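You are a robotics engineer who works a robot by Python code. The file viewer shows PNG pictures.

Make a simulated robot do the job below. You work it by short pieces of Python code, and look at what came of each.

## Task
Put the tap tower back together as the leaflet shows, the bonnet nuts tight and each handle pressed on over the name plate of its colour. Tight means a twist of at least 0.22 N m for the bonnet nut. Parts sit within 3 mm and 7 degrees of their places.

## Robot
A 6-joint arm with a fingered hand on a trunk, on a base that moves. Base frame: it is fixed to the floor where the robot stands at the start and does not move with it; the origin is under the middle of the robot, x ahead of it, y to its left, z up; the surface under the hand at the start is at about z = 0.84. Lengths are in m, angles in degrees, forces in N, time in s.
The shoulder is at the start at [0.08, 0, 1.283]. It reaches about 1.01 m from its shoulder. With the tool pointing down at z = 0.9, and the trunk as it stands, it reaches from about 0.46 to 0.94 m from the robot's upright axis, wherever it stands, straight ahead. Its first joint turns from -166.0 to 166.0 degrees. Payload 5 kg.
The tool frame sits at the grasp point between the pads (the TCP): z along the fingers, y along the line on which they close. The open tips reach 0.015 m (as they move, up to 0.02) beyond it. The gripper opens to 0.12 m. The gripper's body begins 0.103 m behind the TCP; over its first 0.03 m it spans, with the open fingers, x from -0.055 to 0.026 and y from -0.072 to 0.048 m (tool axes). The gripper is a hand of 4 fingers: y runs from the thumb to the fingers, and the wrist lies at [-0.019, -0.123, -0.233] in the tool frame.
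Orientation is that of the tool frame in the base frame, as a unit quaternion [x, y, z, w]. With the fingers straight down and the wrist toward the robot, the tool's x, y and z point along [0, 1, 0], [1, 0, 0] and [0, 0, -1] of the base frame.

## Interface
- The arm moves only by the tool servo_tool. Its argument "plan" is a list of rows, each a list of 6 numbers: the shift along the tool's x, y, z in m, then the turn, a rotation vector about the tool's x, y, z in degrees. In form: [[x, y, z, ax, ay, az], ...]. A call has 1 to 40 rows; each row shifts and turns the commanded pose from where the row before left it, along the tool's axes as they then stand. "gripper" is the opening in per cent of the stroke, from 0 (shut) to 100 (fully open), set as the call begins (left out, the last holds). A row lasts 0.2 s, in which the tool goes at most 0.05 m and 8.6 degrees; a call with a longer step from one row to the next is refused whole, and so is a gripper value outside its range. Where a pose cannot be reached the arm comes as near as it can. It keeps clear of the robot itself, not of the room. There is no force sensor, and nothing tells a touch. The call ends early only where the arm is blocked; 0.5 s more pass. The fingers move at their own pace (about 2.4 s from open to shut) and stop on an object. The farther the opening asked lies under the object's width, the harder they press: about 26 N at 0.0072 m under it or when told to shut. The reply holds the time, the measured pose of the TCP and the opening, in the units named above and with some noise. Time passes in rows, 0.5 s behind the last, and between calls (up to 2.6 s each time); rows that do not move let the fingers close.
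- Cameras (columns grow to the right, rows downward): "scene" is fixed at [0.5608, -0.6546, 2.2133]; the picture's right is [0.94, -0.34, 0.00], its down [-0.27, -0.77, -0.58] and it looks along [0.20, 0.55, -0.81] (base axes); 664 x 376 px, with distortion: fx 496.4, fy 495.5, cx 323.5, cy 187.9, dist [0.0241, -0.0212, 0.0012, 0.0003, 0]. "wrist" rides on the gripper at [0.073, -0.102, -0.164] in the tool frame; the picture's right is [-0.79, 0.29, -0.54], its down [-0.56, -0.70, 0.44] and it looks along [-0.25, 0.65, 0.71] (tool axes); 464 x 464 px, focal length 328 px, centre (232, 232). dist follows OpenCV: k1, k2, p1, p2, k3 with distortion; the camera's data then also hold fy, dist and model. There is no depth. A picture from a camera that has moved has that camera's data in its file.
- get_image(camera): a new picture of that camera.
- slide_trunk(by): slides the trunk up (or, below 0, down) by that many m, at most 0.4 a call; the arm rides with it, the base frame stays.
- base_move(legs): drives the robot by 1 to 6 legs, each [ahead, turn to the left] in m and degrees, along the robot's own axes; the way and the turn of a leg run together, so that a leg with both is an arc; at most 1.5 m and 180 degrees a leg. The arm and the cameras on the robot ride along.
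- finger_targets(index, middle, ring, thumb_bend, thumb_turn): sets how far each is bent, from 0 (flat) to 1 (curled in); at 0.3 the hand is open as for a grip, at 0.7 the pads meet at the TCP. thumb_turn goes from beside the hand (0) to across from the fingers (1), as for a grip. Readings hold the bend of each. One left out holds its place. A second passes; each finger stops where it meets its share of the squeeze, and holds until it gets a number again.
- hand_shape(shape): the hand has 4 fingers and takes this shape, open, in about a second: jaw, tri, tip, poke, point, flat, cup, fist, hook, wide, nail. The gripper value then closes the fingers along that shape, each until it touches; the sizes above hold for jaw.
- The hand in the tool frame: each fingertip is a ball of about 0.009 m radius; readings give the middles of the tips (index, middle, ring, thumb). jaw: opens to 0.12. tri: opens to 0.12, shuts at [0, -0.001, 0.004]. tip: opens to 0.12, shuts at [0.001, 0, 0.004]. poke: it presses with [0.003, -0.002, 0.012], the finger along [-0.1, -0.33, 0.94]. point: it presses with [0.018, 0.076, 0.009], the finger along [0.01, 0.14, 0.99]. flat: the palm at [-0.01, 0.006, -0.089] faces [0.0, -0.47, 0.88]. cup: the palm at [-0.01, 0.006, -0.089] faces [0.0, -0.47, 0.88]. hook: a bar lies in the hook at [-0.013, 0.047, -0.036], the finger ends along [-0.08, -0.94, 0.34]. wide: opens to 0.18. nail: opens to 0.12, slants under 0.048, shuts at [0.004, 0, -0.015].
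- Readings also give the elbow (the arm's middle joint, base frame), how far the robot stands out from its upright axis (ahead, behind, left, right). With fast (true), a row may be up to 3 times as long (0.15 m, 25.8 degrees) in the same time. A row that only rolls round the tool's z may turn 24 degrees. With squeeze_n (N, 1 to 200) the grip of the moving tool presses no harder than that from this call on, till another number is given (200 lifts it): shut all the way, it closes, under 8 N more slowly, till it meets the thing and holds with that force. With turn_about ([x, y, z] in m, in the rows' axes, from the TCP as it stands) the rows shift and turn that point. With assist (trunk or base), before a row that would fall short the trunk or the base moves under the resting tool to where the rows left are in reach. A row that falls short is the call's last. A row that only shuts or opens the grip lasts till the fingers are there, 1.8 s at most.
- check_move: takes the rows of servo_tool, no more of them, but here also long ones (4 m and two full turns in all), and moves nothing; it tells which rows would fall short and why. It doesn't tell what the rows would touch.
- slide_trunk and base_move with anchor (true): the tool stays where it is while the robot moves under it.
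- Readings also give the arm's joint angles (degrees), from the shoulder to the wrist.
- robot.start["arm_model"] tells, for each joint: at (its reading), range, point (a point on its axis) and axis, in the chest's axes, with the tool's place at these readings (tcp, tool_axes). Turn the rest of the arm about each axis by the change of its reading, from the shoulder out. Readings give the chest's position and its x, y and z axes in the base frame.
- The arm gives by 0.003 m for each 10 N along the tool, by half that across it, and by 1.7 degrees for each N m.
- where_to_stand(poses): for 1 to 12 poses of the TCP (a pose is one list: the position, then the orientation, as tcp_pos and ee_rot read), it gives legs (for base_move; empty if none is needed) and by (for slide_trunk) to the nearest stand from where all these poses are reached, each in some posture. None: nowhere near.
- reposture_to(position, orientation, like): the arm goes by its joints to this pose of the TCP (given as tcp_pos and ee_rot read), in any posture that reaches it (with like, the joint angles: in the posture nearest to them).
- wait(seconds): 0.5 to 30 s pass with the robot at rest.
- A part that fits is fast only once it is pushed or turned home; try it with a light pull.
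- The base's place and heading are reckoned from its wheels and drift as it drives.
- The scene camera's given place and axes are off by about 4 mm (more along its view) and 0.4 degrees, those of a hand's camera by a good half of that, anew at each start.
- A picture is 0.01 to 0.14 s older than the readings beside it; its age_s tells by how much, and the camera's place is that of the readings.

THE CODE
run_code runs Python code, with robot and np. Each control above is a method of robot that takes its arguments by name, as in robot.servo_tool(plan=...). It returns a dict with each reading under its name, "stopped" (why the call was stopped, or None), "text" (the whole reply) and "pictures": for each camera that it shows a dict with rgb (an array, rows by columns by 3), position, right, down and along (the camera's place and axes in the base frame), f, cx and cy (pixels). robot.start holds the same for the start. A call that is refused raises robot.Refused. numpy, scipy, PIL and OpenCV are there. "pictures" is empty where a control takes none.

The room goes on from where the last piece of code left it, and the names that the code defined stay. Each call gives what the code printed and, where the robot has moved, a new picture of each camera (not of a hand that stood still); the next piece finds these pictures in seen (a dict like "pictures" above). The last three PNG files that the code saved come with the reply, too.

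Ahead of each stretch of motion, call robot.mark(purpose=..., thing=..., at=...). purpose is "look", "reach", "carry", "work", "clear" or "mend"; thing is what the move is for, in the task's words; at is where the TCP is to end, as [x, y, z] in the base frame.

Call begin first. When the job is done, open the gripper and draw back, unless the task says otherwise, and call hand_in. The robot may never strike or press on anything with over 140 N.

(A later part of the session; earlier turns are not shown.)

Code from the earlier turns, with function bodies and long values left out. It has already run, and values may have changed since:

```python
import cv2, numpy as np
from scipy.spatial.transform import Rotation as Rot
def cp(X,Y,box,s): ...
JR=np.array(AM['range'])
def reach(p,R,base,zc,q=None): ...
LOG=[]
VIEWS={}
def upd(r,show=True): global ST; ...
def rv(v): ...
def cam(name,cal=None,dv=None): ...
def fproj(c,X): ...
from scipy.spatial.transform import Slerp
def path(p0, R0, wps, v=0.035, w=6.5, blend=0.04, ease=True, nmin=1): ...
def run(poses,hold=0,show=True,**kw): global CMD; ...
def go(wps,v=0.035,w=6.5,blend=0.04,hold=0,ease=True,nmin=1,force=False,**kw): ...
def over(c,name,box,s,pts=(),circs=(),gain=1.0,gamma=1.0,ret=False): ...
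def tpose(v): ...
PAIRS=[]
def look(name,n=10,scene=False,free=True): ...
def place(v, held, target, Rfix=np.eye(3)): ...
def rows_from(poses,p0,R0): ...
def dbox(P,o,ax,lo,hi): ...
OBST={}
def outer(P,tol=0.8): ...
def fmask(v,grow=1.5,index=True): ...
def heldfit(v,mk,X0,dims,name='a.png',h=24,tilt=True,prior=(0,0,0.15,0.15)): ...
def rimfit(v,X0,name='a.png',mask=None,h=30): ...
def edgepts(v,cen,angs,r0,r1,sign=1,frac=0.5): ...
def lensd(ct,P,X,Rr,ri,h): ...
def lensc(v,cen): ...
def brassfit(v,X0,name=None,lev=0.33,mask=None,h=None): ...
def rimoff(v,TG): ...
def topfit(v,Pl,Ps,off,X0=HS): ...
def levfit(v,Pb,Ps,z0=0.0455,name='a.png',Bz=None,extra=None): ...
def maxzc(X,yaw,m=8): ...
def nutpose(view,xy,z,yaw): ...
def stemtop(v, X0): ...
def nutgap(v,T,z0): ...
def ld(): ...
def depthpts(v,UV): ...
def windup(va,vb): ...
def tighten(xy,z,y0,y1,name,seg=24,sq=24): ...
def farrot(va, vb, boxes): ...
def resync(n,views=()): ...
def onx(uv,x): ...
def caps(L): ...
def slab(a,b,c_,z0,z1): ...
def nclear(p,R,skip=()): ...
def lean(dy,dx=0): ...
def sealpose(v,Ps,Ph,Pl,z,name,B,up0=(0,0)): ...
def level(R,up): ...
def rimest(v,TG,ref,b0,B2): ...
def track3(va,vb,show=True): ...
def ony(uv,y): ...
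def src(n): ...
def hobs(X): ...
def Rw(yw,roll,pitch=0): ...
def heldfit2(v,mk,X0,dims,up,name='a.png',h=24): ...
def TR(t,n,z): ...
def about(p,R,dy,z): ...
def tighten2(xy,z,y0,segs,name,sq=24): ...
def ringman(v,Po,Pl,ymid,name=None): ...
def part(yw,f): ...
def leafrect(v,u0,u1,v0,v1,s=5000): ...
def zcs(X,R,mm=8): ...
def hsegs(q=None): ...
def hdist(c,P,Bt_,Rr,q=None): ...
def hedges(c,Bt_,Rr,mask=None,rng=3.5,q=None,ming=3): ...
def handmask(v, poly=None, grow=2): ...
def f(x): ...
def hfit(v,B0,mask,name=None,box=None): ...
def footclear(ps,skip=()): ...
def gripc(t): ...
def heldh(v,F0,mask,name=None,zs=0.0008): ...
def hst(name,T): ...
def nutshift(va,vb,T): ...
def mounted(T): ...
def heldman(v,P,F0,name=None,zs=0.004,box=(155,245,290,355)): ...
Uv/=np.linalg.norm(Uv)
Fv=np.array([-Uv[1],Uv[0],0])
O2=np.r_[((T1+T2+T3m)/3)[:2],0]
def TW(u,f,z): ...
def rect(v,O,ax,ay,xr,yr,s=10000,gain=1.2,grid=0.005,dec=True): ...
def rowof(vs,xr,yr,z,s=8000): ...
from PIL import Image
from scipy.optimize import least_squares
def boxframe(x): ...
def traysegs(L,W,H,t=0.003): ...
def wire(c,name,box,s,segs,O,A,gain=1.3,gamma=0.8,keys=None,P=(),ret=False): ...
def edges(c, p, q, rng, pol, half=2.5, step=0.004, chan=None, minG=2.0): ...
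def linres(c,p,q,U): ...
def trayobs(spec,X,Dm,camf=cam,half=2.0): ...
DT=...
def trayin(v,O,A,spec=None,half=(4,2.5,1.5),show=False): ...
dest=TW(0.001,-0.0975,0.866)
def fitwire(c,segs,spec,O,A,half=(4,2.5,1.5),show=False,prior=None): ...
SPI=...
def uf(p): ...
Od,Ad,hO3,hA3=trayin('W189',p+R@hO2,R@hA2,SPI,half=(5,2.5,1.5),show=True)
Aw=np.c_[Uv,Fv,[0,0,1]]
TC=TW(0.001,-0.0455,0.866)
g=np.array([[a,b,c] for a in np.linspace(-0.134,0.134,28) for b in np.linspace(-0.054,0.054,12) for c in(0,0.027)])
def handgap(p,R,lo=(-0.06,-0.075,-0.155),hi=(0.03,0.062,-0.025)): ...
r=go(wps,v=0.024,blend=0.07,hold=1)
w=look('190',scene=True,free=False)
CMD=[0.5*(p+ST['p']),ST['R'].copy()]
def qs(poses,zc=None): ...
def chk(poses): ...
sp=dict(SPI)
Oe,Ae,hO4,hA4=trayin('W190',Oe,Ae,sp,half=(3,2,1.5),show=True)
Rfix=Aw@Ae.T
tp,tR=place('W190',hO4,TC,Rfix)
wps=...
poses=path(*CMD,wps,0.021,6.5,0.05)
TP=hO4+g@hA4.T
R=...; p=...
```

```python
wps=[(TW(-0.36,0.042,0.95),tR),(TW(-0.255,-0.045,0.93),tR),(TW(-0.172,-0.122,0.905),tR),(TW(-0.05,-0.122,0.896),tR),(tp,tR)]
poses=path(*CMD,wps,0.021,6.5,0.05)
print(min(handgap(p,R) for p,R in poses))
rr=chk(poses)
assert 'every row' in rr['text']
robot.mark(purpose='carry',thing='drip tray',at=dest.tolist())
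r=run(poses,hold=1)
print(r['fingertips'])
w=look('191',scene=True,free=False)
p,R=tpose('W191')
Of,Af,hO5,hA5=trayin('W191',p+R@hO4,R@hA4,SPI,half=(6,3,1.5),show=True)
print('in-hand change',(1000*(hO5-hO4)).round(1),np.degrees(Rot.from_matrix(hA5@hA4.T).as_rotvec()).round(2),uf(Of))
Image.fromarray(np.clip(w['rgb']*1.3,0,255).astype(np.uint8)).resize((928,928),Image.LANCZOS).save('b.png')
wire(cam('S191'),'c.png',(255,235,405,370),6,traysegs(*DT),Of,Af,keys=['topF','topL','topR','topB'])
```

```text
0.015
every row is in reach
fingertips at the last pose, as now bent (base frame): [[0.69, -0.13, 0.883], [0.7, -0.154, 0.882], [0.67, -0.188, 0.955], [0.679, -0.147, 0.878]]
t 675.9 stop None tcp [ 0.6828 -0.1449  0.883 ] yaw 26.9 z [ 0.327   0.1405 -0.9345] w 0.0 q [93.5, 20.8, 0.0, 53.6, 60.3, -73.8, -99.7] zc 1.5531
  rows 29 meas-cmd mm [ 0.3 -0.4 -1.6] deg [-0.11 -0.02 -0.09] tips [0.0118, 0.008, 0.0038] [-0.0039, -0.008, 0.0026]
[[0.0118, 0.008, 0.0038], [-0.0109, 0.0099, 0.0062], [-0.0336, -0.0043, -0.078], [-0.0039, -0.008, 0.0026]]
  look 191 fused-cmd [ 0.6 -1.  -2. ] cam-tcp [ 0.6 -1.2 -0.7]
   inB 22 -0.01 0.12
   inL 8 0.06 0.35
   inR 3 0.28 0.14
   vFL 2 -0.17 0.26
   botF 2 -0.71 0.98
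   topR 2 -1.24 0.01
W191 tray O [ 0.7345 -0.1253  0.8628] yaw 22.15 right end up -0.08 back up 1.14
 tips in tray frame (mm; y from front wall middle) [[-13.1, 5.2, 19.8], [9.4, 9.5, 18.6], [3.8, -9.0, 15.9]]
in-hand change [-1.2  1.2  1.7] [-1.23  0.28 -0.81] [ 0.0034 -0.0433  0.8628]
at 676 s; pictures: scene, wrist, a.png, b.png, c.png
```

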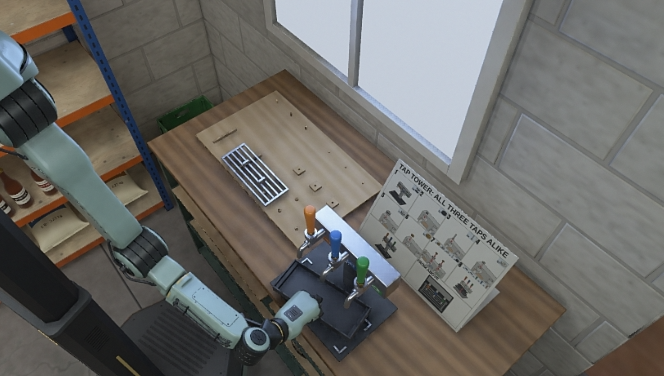

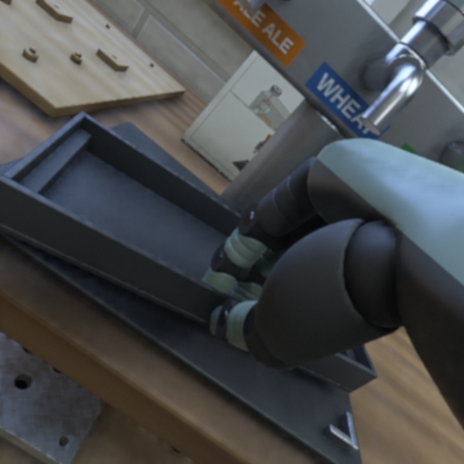

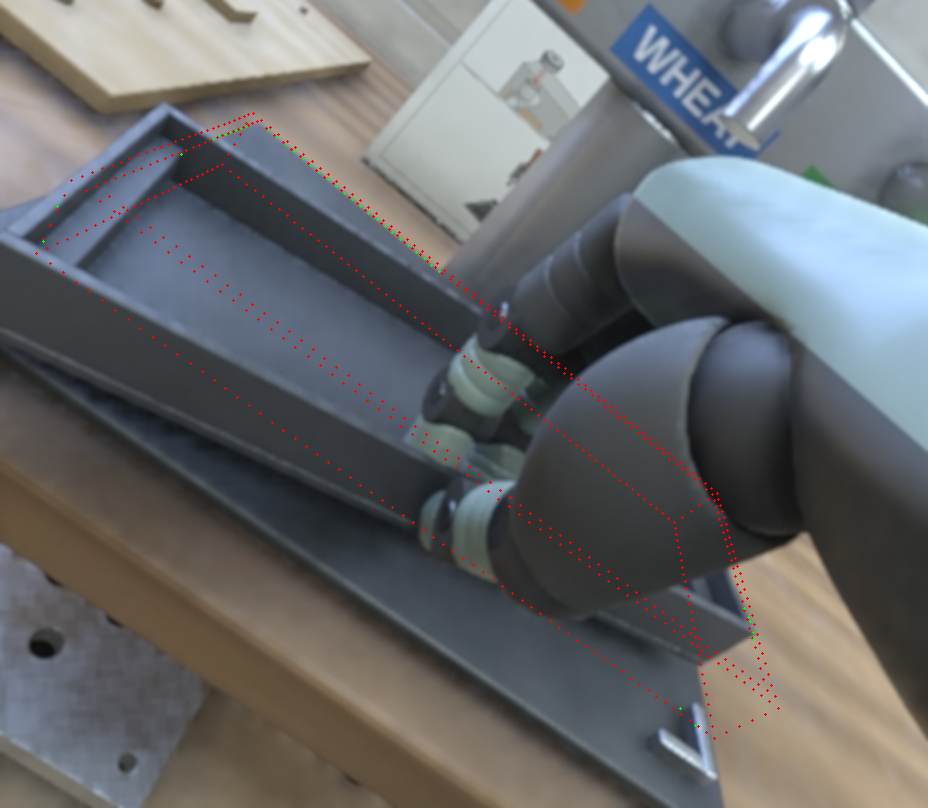

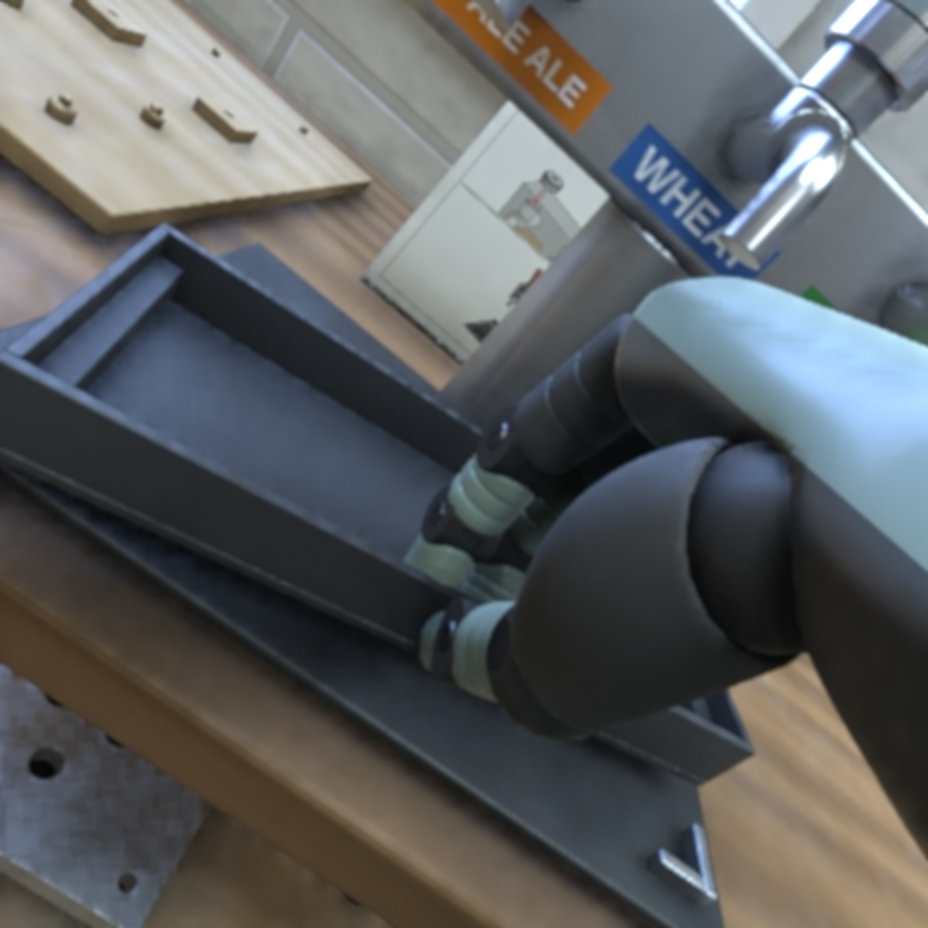

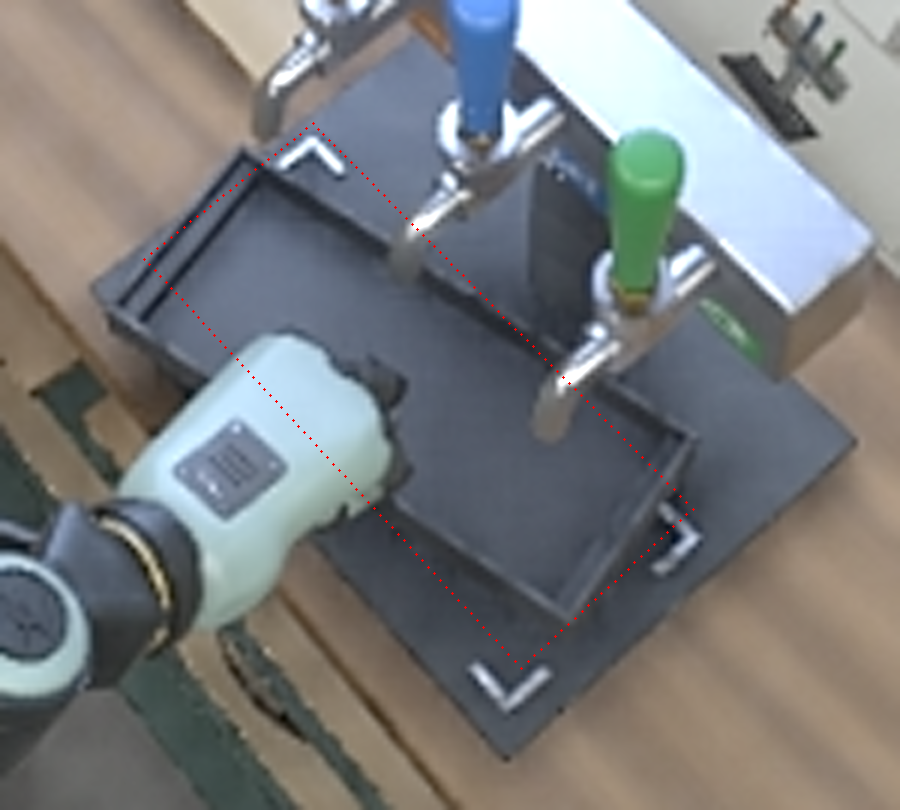

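```python
c=cam('W191'); L_,W_,H_,t_=DT
pts=[((-L_/2,W_/2,H_),(167,225)),((L_/2,-W_/2,H_),(754,755)),((L_/2,-W_/2,0),(699,785)),((-L_/2+t_,-W_/2+t_,H_),(21,358)),((-L_/2+t_,W_/2-t_,H_),(168,236))]
def res(z):
    On=Of+z[:3]; An=rv(z[3:])@Af
    e=np.concatenate([fproj(c,On+An@np.array(P))[0]-cp(a,b,(0,0),2) for P,(a,b) in pts])
    return e
z=least_squares(res,np.r_[0,0,0,0,0,0.25],x_scale=np.r_[[1e-3]*3,[0.01]*3]).x; print(res(z).round(1))
sp={'topF':([(0.03,0.40),(0.85,0.97)],1),'inB':([(0.02,0.40)],1),'inL':([(0.15,0.9)],1),'vFR':([(0.15,0.85)],0),'topR':([(0.04,0.36)],0),'topL':([(0.4,0.9)],0),'topB':([(0.02,0.08)],0),'botF':([(0.1,0.42)],0)}
Of,Af,hO5,hA5=trayin('W191',Of+z[:3],rv(z[3:])@Af,sp,half=(2,1.5),show=True)
print('in-hand change',(1000*(hO5-hO4)).round(1),np.degrees(Rot.from_matrix(hA5@hA4.T).as_rotvec()).round(2),uf(Of))
print([uf(Of+Af@np.array([a*L_/2,b*W_/2,0])) for a in(-1,1) for b in(-1,1)])
wire(cam('S191'),'c.png',(255,235,405,370),6,traysegs(*DT),Of,Af,keys=['topF','topL','topR','topB'])
over(c,'b.png',(170,220,300,350),7,gain=1.6,gamma=0.8)
```

```text
[-1.3  0.2  0.1 -0.6 -0.2  0.6 -0.1  0.1  1.6 -0.2]
   topF 32 -0.06 0.13
   inB 24 -0.01 0.07
   inL 18 -0.22 0.09
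   vFR 4 -0.13 0.04
   topR 6 0.02 0.19
   topL 12 0.41 0.32
   topB 1 -0.86 0.0
   botF 21 0.15 0.07
W191 tray O [ 0.7278 -0.1171  0.8605] yaw 34.57 right end up 0.93 back up 0.05
 tips in tray frame (mm; y from front wall middle) [[-12.0, 9.6, 21.5], [10.8, 9.0, 20.0], [1.3, -7.9, 17.0]]
in-hand change [ 9.2 -1.8  2.8] [ -0.4    3.86 -12.75] [-0.0067 -0.0465  0.8605]
[array([-0.1247, -0.1297,  0.8582]), array([-0.1494, -0.0243,  0.8583]), array([ 0.136 , -0.0687,  0.8626]), array([0.1113, 0.0367, 0.8627])]
at 676 s; pictures: a.png, c.png, b.png
```

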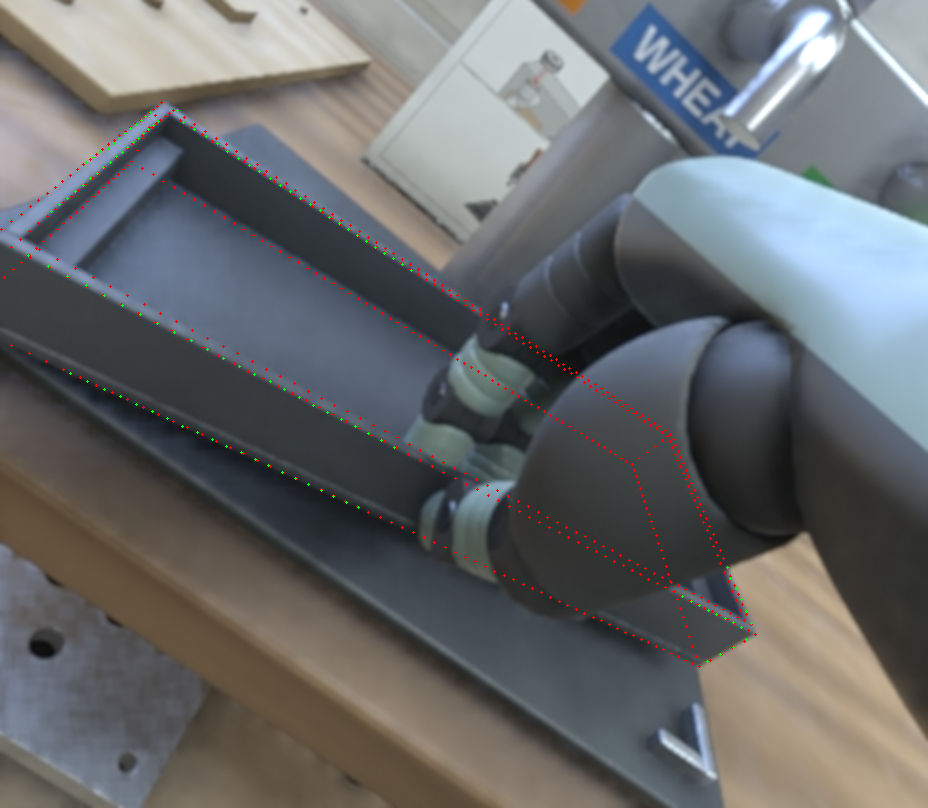

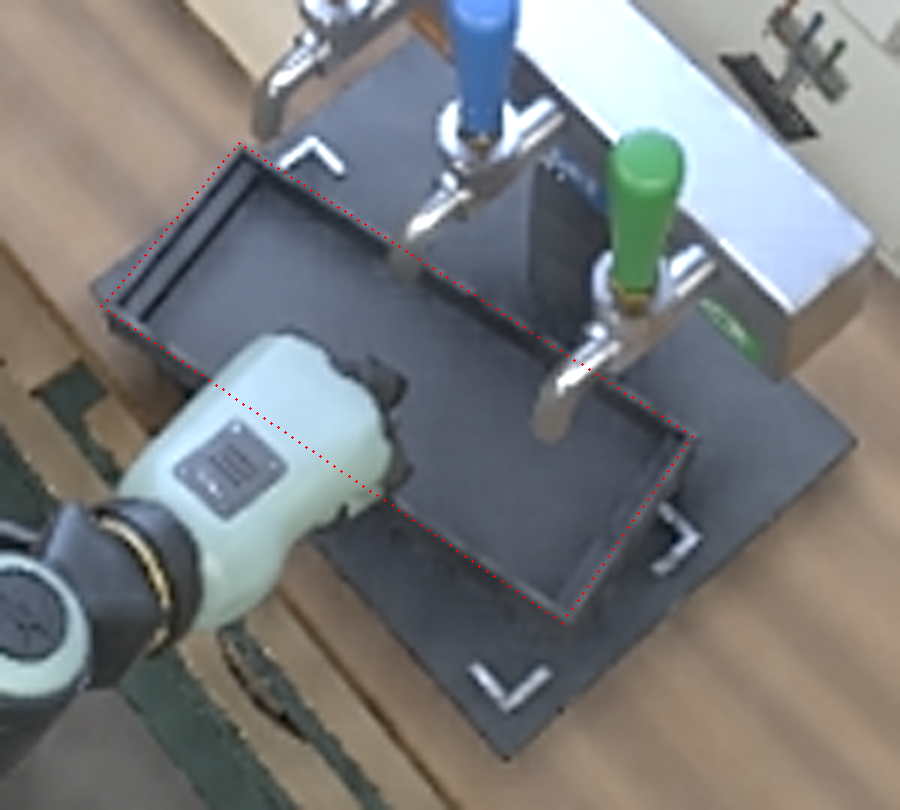

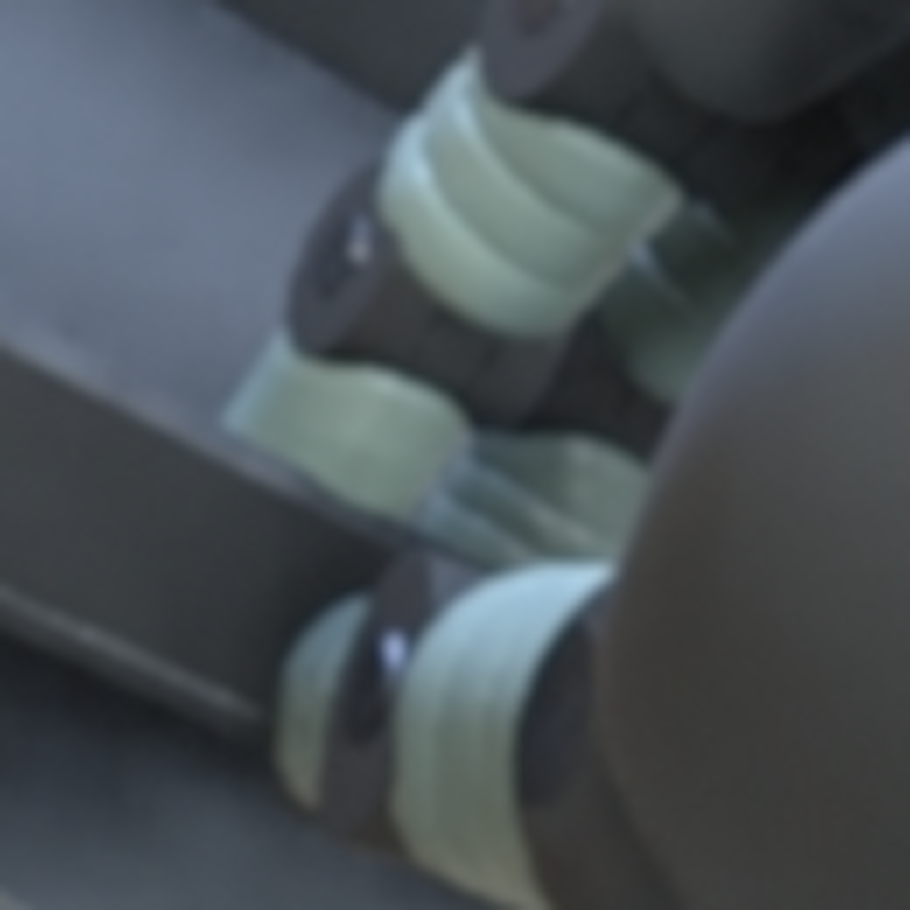

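```python
c=cam('W191')
over(c,'a.png',(315,400,375,460),15,gain=1.3,gamma=0.8)
ims=[rect('W191',TW(0,0,z),Uv,Fv,(0.10,0.165),(-0.125,-0.065),s=7000,gain=1.5) for z in(0.846,0.851)]
ims2=[rect('S190',TW(0,0,z),Uv,Fv,(0.10,0.165),(-0.125,-0.065),s=7000,gain=1.2) for z in(0.846,0.851)]
Image.fromarray(np.vstack([np.hstack(ims),np.hstack(ims2)])).save('b.png')
print(c['position'],uf(c['position']))
```

```text
[ 0.5174 -0.1445  0.9965] [-0.058  -0.2524  0.9965]
at 676 s; pictures: a.png, b.png
```

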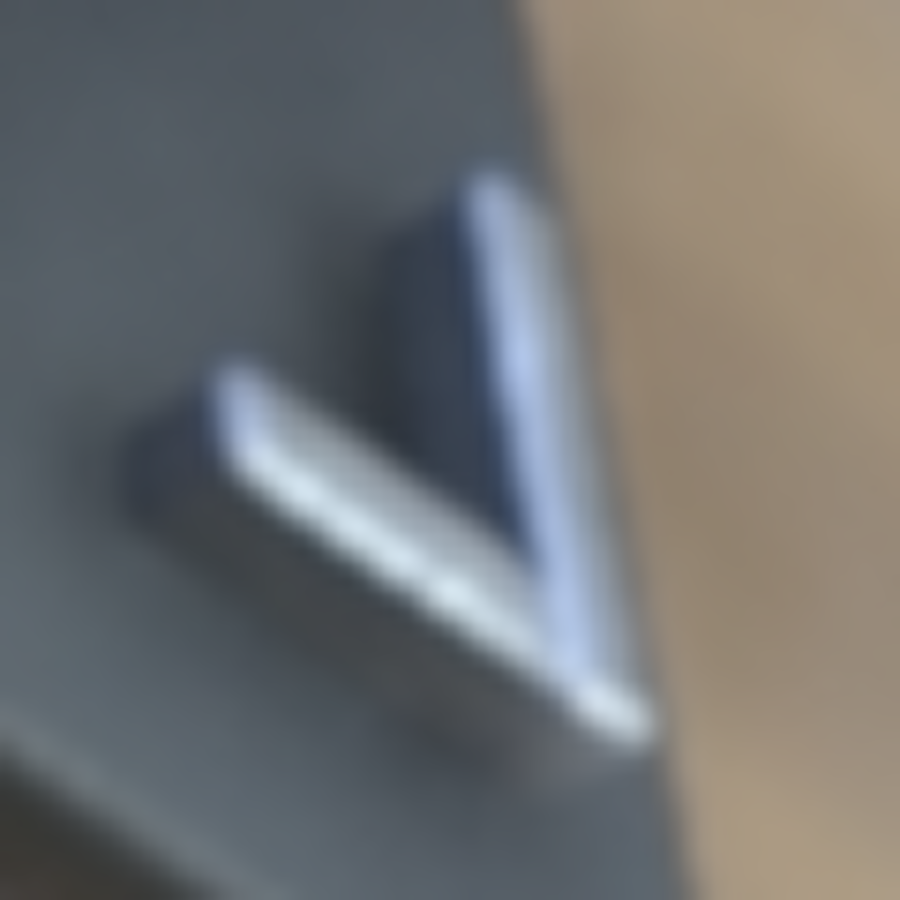

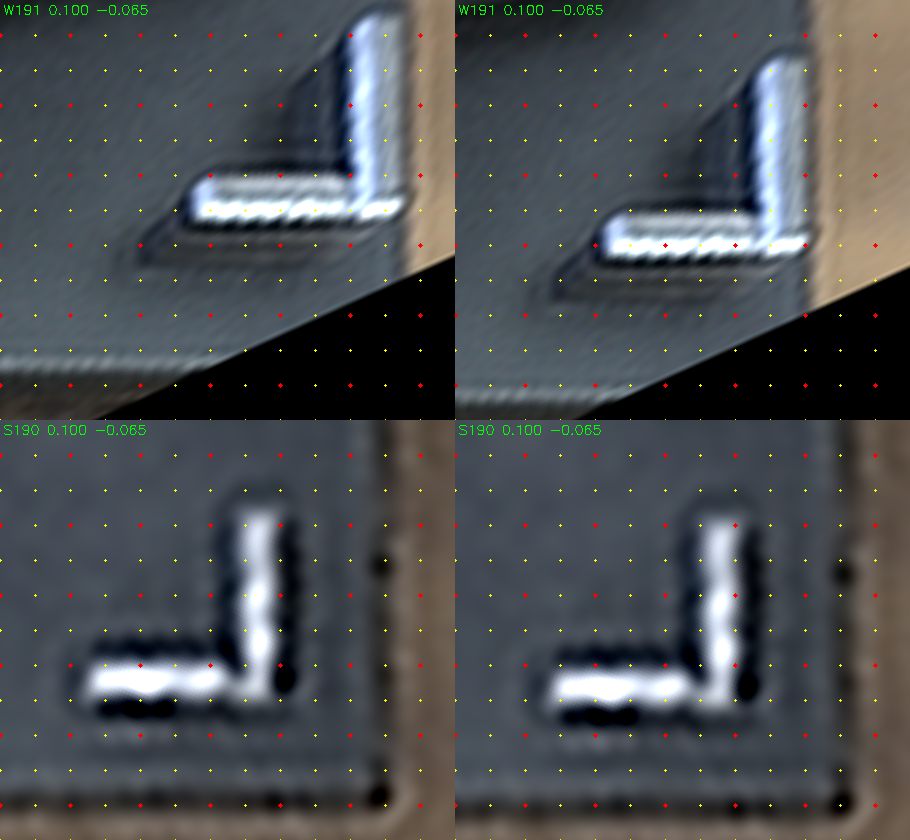

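```python
Rfix=Aw@Af.T
TC=TW(0.0,-0.045,0.8625)
tp,tR=place('W191',hO5,TC,Rfix); print(uf(tp),np.degrees(Rot.from_matrix(Rfix).as_rotvec()))
mid=(0.5*(tp+CMD[0])+[0,0,0.002],Slerp([0,1],Rot.from_matrix([CMD[1],tR]))([0.4]).as_matrix()[0])
poses=path(*CMD,[mid,(tp,tR)],0.005,2.2,0.01)
print(len(poses),min(handgap(p,R) for p,R in poses))
rr=chk(poses); assert 'every row' in rr['text']
r=run(poses)
print(r['fingertips'])
w=look('192',scene=True,free=False)
p,R=tpose('W192')
Og,Ag,hO6,hA6=trayin('W192',p+R@hO5,R@hA5,sp,half=(5,3,1.5),show=True)
print('in-hand change',(1000*(hO6-hO5)).round(1),np.degrees(Rot.from_matrix(hA6@hA5.T).as_rotvec()).round(2),uf(Og))
wire(cam('S192'),'c.png',(255,235,405,370),6,traysegs(*DT),Og,Ag,keys=['topF','topL','topR','topB'])
```

```text
[-0.0028 -0.098   0.8868] [  0.7981   0.4787 -13.1591]
8 0.013
every row is in reach
fingertips at the last pose, as now bent (base frame): [[0.689, -0.128, 0.885], [0.697, -0.149, 0.884], [0.659, -0.18, 0.957], [0.678, -0.146, 0.88]]
t 677.9 stop None tcp [ 0.6832 -0.1425  0.8846] yaw 13.8 z [ 0.3423  0.0793 -0.9362] w 0.0 q [92.3, 13.0, 0.0, 65.8, 59.4, -64.5, -87.6] zc 1.5531
  rows 8 meas-cmd mm [ 1.9 -2.9 -2.2] deg [-0.08  0.08  0.34] tips [0.0125, 0.009, 0.0039] [-0.0013, -0.008, 0.0025]
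[[0.0125, 0.009, 0.0039], [-0.0116, 0.01, 0.0052], [-0.0336, -0.0043, -0.078], [-0.0013, -0.008, 0.0025]]
  look 192 fused-cmd [ 2.3 -2.1 -2.5] cam-tcp [ 0.8  1.6 -0.6]
   topF 1 0.26 0.0
   inB 4 -0.09 0.71
   inL 16 0.41 0.18
   vFR 1 0.13 0.0
   topR 5 -0.06 0.33
   topL 13 -0.45 0.15
   topB 4 -0.08 0.58
   botF 8 -0.19 0.77
W192 tray O [ 0.7469 -0.1111  0.8554] yaw 12.94 right end up 8.94 back up 7.48
 tips in tray frame (mm; y from front wall middle) [[8.6, -2.6, 34.9], [32.2, -1.0, 30.2], [22.1, -19.3, 30.3]]
in-hand change [ 8.9 12.8 11.9] [ -8.06 -11.32   5.86] [-0.0053 -0.0265  0.8554]
at 678 s; pictures: scene, wrist, a.png, c.png
```

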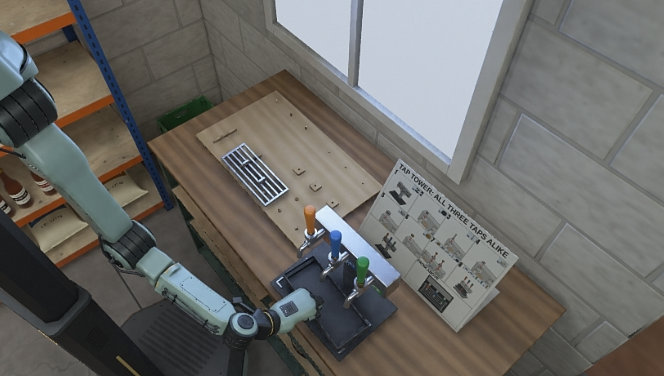

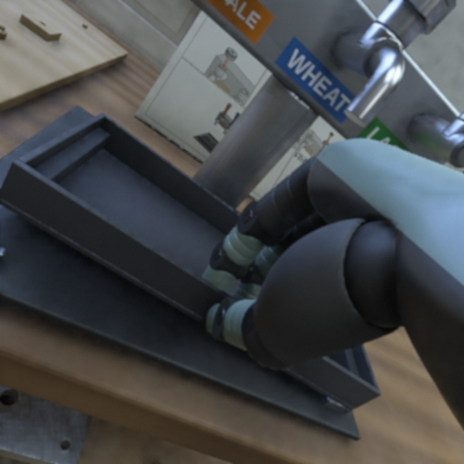

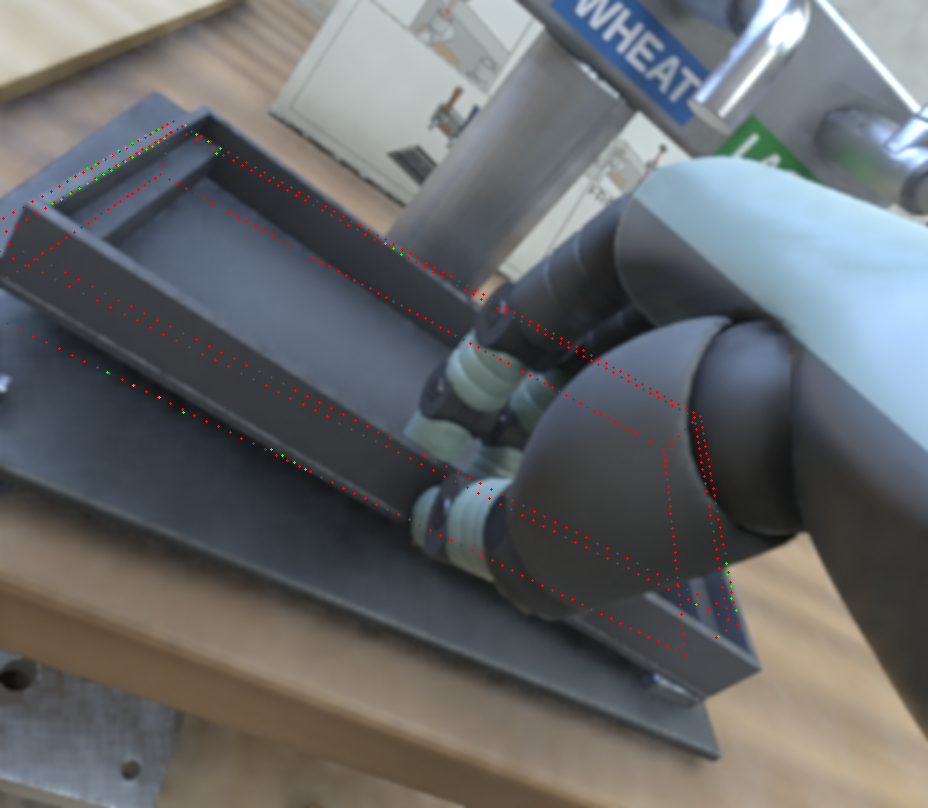

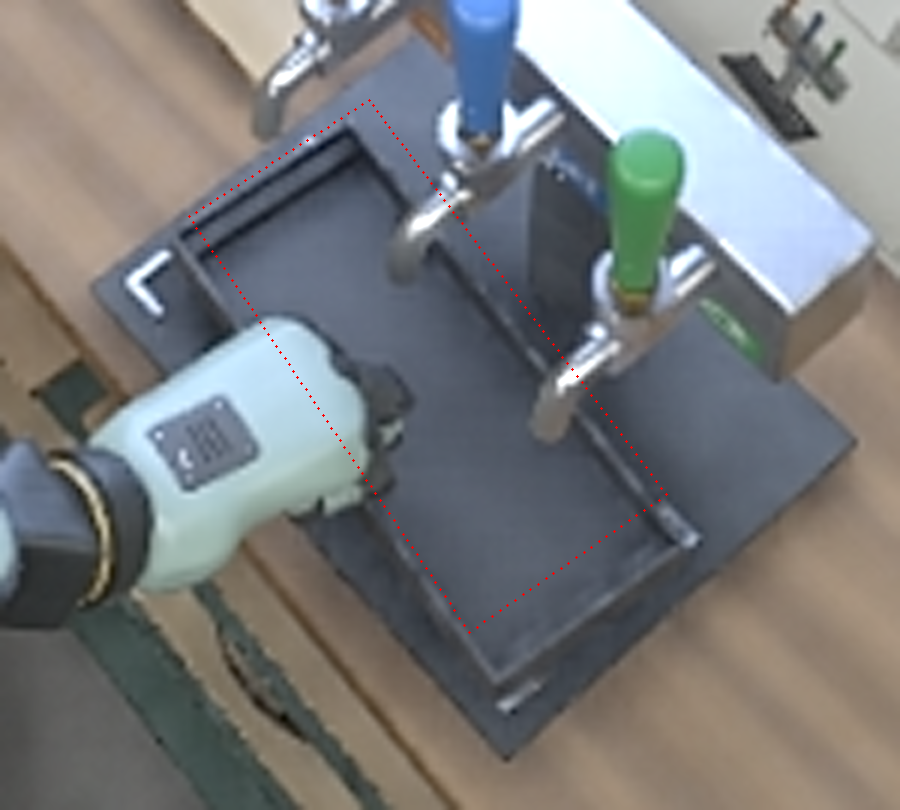

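```python
def seed(v,pts,O,A,box=(0,0),s=2):
    c=cam(v)
    def res(z):
        On=O+z[:3]; An=rv(z[3:])@A
        return np.concatenate([fproj(c,On+An@np.array(P))[0]-cp(a,b,box,s) for P,(a,b) in pts])
    z=least_squares(res,np.zeros(6),x_scale=np.r_[[1e-3]*3,[0.01]*3]).x; print(res(z).round(1)); return O+z[:3],rv(z[3:])@A
pts=[((-L_/2,W_/2,H_),(207,107)),((L_/2,-W_/2,H_),(762,668)),((L_/2,-W_/2,0),(703,698)),((-L_/2,-W_/2,H_),(25,203))]
Og,Ag=seed('W192',pts,TW(0,-0.045,0.86),Aw,box=(0,60))
sp={'topF':([(0.03,0.40),(0.85,0.97)],1),'inB':([(0.02,0.40)],1),'inL':([(0.15,0.9)],1),'vFR':([(0.15,0.85)],0),'vFL':([(0.15,0.85)],0),'topR':([(0.04,0.36)],0),'botF':([(0.05,0.42)],0)}
Og,Ag,hO6,hA6=trayin('W192',Og,Ag,sp,half=(2,1.5),show=True)
print('in-hand change vs 191',(1000*(hO6-hO5)).round(1),np.degrees(Rot.from_matrix(hA6@hA5.T).as_rotvec()).round(2),'vs 189',np.degrees(Rot.from_matrix(hA6@hA3.T).as_rotvec()).round(2),uf(Og))
print([uf(Og+Ag@np.array([a*L_/2,b*W_/2,0])) for a in(-1,1) for b in(-1,1)])
wire(cam('S192'),'c.png',(255,235,405,370),6,traysegs(*DT),Og,Ag,keys=['topF','topL','topR','topB'])
over(cam('W192'),'b.png',(300,365,390,445),10,gain=1.6,gamma=0.8)
```

```text
[ 0.1 -0.   0.  -0.3 -0.   0.3 -0.   0. ]
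   topF 32 0.08 0.23
   inB 22 0.16 0.76
   inL 8 -0.07 0.51
   vFR 4 0.21 0.03
   topR 4 -0.2 0.59
   botF 24 -0.3 0.33
W192 tray O [ 0.7387 -0.124   0.8612] yaw 12.78 right end up 1.46 back up 2.22
 tips in tray frame (mm; y from front wall middle) [[-6.9, 5.0, 24.6], [17.1, 6.7, 23.2], [7.0, -11.4, 20.3]]
in-hand change vs 191 [-1.7  4.5  2.6] [-2.33 -4.45  8.03] vs 189 [-1.95 -1.53 -1.96] [ 0.0037 -0.0389  0.8612]
[array([-0.1368, -0.0722,  0.8557]), array([-0.1205,  0.0348,  0.8598]), array([ 0.1279, -0.1126,  0.8625]), array([ 0.1441, -0.0056,  0.8667])]
at 678 s; pictures: a.png, c.png, b.png
```

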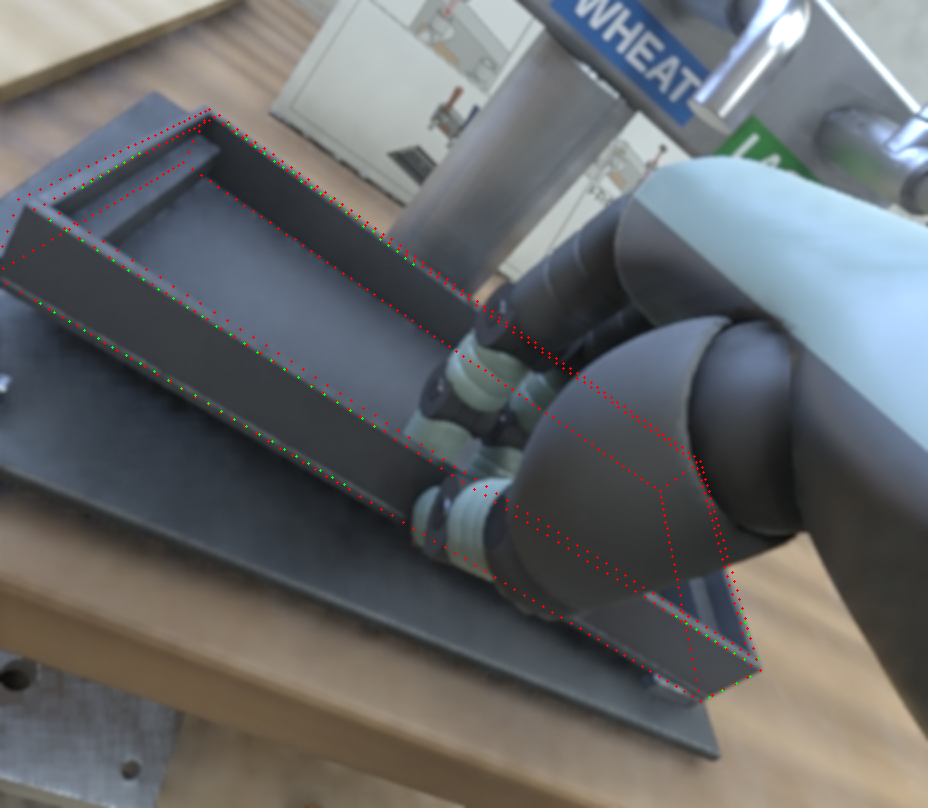

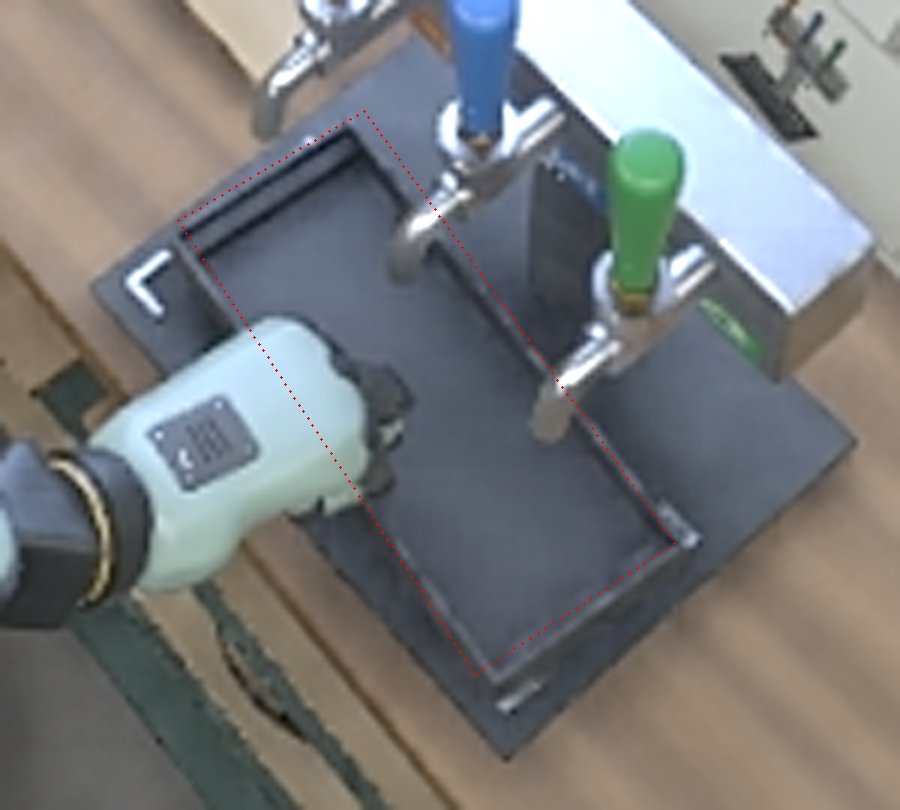

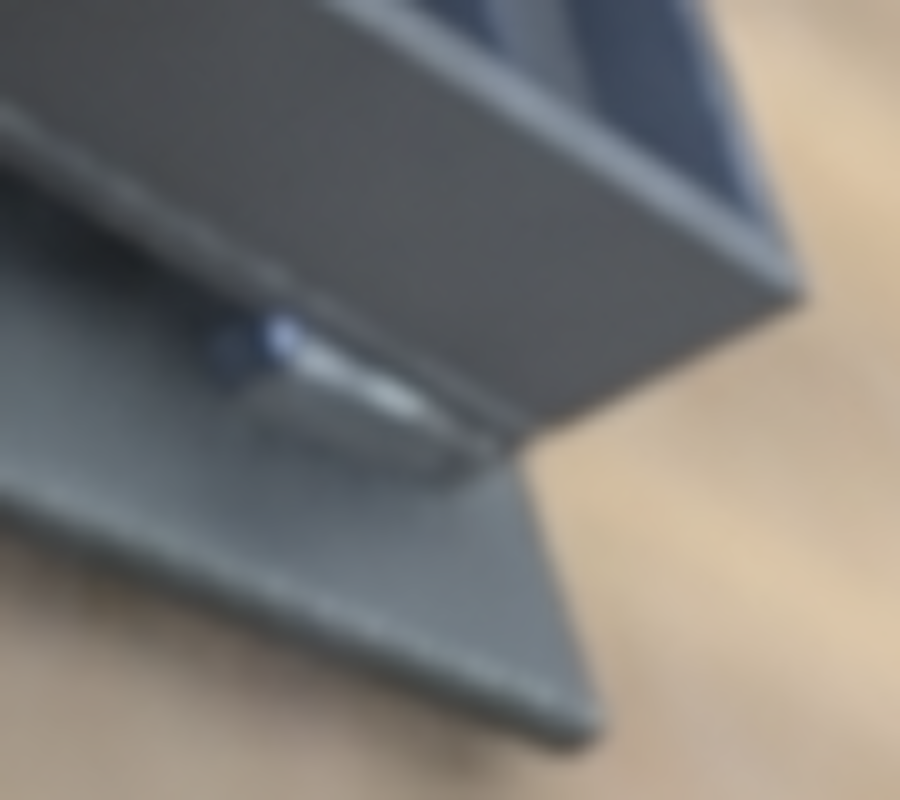

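```python
over(cam('W192'),'a.png',(0,100,130,230),7,gain=2.2,gamma=0.8)
over(cam('S192'),'b.png',(270,245,380,360),8,gain=1.8,gamma=0.8)
```

```text
at 678 s; pictures: a.png, b.png
```

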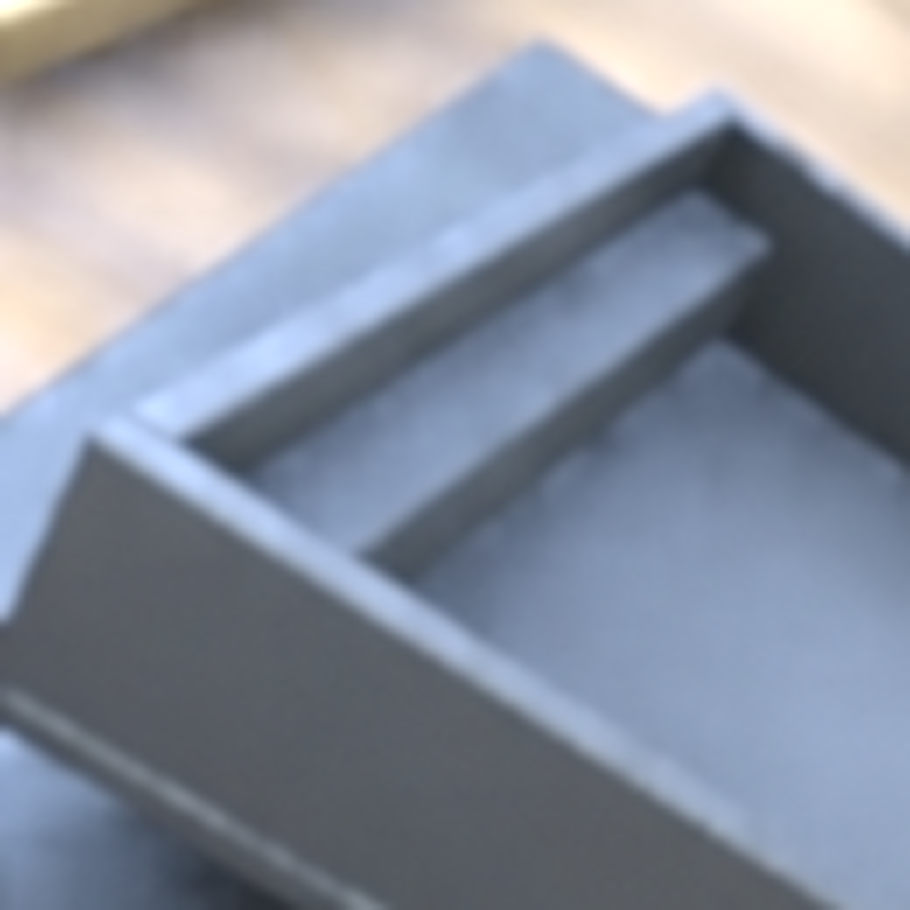

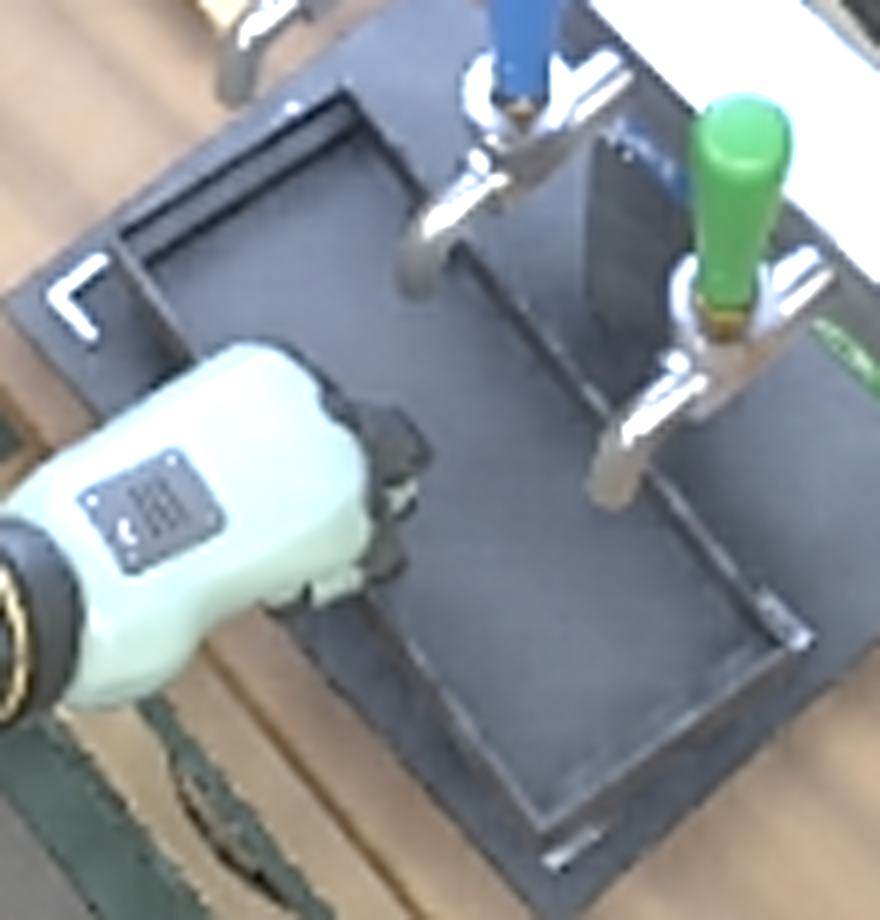

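```python
def seed2(obs,O,A):
    def res(z):
        On=O+z[:3]; An=rv(z[3:])@A
        return np.concatenate([fproj(c,On+An@np.array(P))[0]-uv for c,P,uv in obs])
    z=least_squares(res,np.zeros(6),x_scale=np.r_[[1e-3]*3,[0.01]*3]).x; print(res(z).round(1)); return O+z[:3],rv(z[3:])@A
cw,cs=cam('W192'),cam('S192'); a,b=L_/2,W_/2
obs=[(cw,(-a,-b,H_),cp(90,435,(0,100),7)),(cw,(-a+t_,-b+t_,H_),cp(178,440,(0,100),7)),(cw,(-a+t_,b-t_,H_),cp(733,118,(0,100),7)),(cw,(-a+t_+0.010,b-t_,0.018),cp(772,243,(0,100),7)),
     (cw,(a,-b,H_),cp(808,298,(300,365),10)),(cw,(a,-b,0),cp(505,457,(300,365),10)),
     (cs,(-a+t_,b-t_,H_),cp(345,88,(270,245),8)),(cs,(-a+t_,-b+t_,H_),cp(118,238,(270,245),8)),(cs,(a,-b,H_),cp(541,833,(270,245),8)),(cs,(a,b,H_),cp(793,648,(270,245),8))]
Og,Ag=seed2(obs,TW(0,-0.045,0.86),Aw)
def rep(O,A): print(uf(O),'yaw %.2f'%np.degrees(np.arctan2(A[1,1],A[0,1])),'right end up %.2f back up %.2f'%(np.degrees(np.arcsin(A[2,0])),np.degrees(np.arcsin(A[2,1]))),[uf(O+A@np.array([i*L_/2,j*W_/2,0])).tolist() for i in(-1,1) for j in(-1,1)])
rep(Og,Ag)
sp={'topF':([(0.03,0.40),(0.85,0.97)],1),'inB':([(0.02,0.40)],1),'inL':([(0.15,0.9)],1),'vFR':([(0.15,0.85)],0),'vFL':([(0.3,0.85)],0),'topR':([(0.04,0.36)],0),'inR':([(0.05,0.33)],-1)}
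Oh,Ah,hO6,hA6=trayin('W192',Og,Ag,sp,half=(2,1.5),show=True); rep(Oh,Ah)
print('in-hand change vs 191',(1000*(hO6-hO5)).round(1),np.degrees(Rot.from_matrix(hA6@hA5.T).as_rotvec()).round(2),'vs 189',np.degrees(Rot.from_matrix(hA6@hA3.T).as_rotvec()).round(2))
wire(cs,'c.png',(270,245,380,360),8,traysegs(*DT),Oh,Ah,keys=['topF','topL','topR','topB'],gain=1.8)
```

```text
[-0.3 -0.8  0.5  0.9 -0.2  0.1  0.6  0.2 -0.4  0.1  0.2 -0.2 -0.9  0.2 -0.5 -0.5 -0.6 -0.4 -0.5 -0.5]
[ 0.005  -0.0433  0.8621] yaw 16.08 right end up -1.05 back up 0.10 [[-0.1333, -0.0848, 0.8644], [-0.1233, 0.023, 0.8646], [0.1333, -0.1096, 0.8595], [0.1433, -0.0019, 0.8597]]
   topF 32 0.09 0.1
   inB 24 -0.05 0.55
   inL 18 -0.13 0.26
   vFR 4 -0.07 0.03
   vFL 2 0.71 0.02
   topR 5 -0.06 0.2
   inR 5 0.27 0.35
W192 tray O [ 0.7346 -0.1269  0.8627] yaw 16.14 right end up -0.99 back up 0.54
 tips in tray frame (mm; y from front wall middle) [[-12.4, 9.5, 21.3], [11.7, 9.8, 20.9], [0.8, -7.5, 17.1]]
[ 0.0049 -0.0437  0.8627] yaw 16.14 right end up -0.99 back up 0.54 [[-0.1334, -0.0853, 0.8645], [-0.1234, 0.0224, 0.8655], [0.1333, -0.1099, 0.8599], [0.1432, -0.0021, 0.8609]]
in-hand change vs 191 [-3.6  0.7 -0.5] [-0.49 -1.05  5.68] vs 189 [-0.35  2.02 -4.27]
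at 678 s; pictures: a.png, c.png
```

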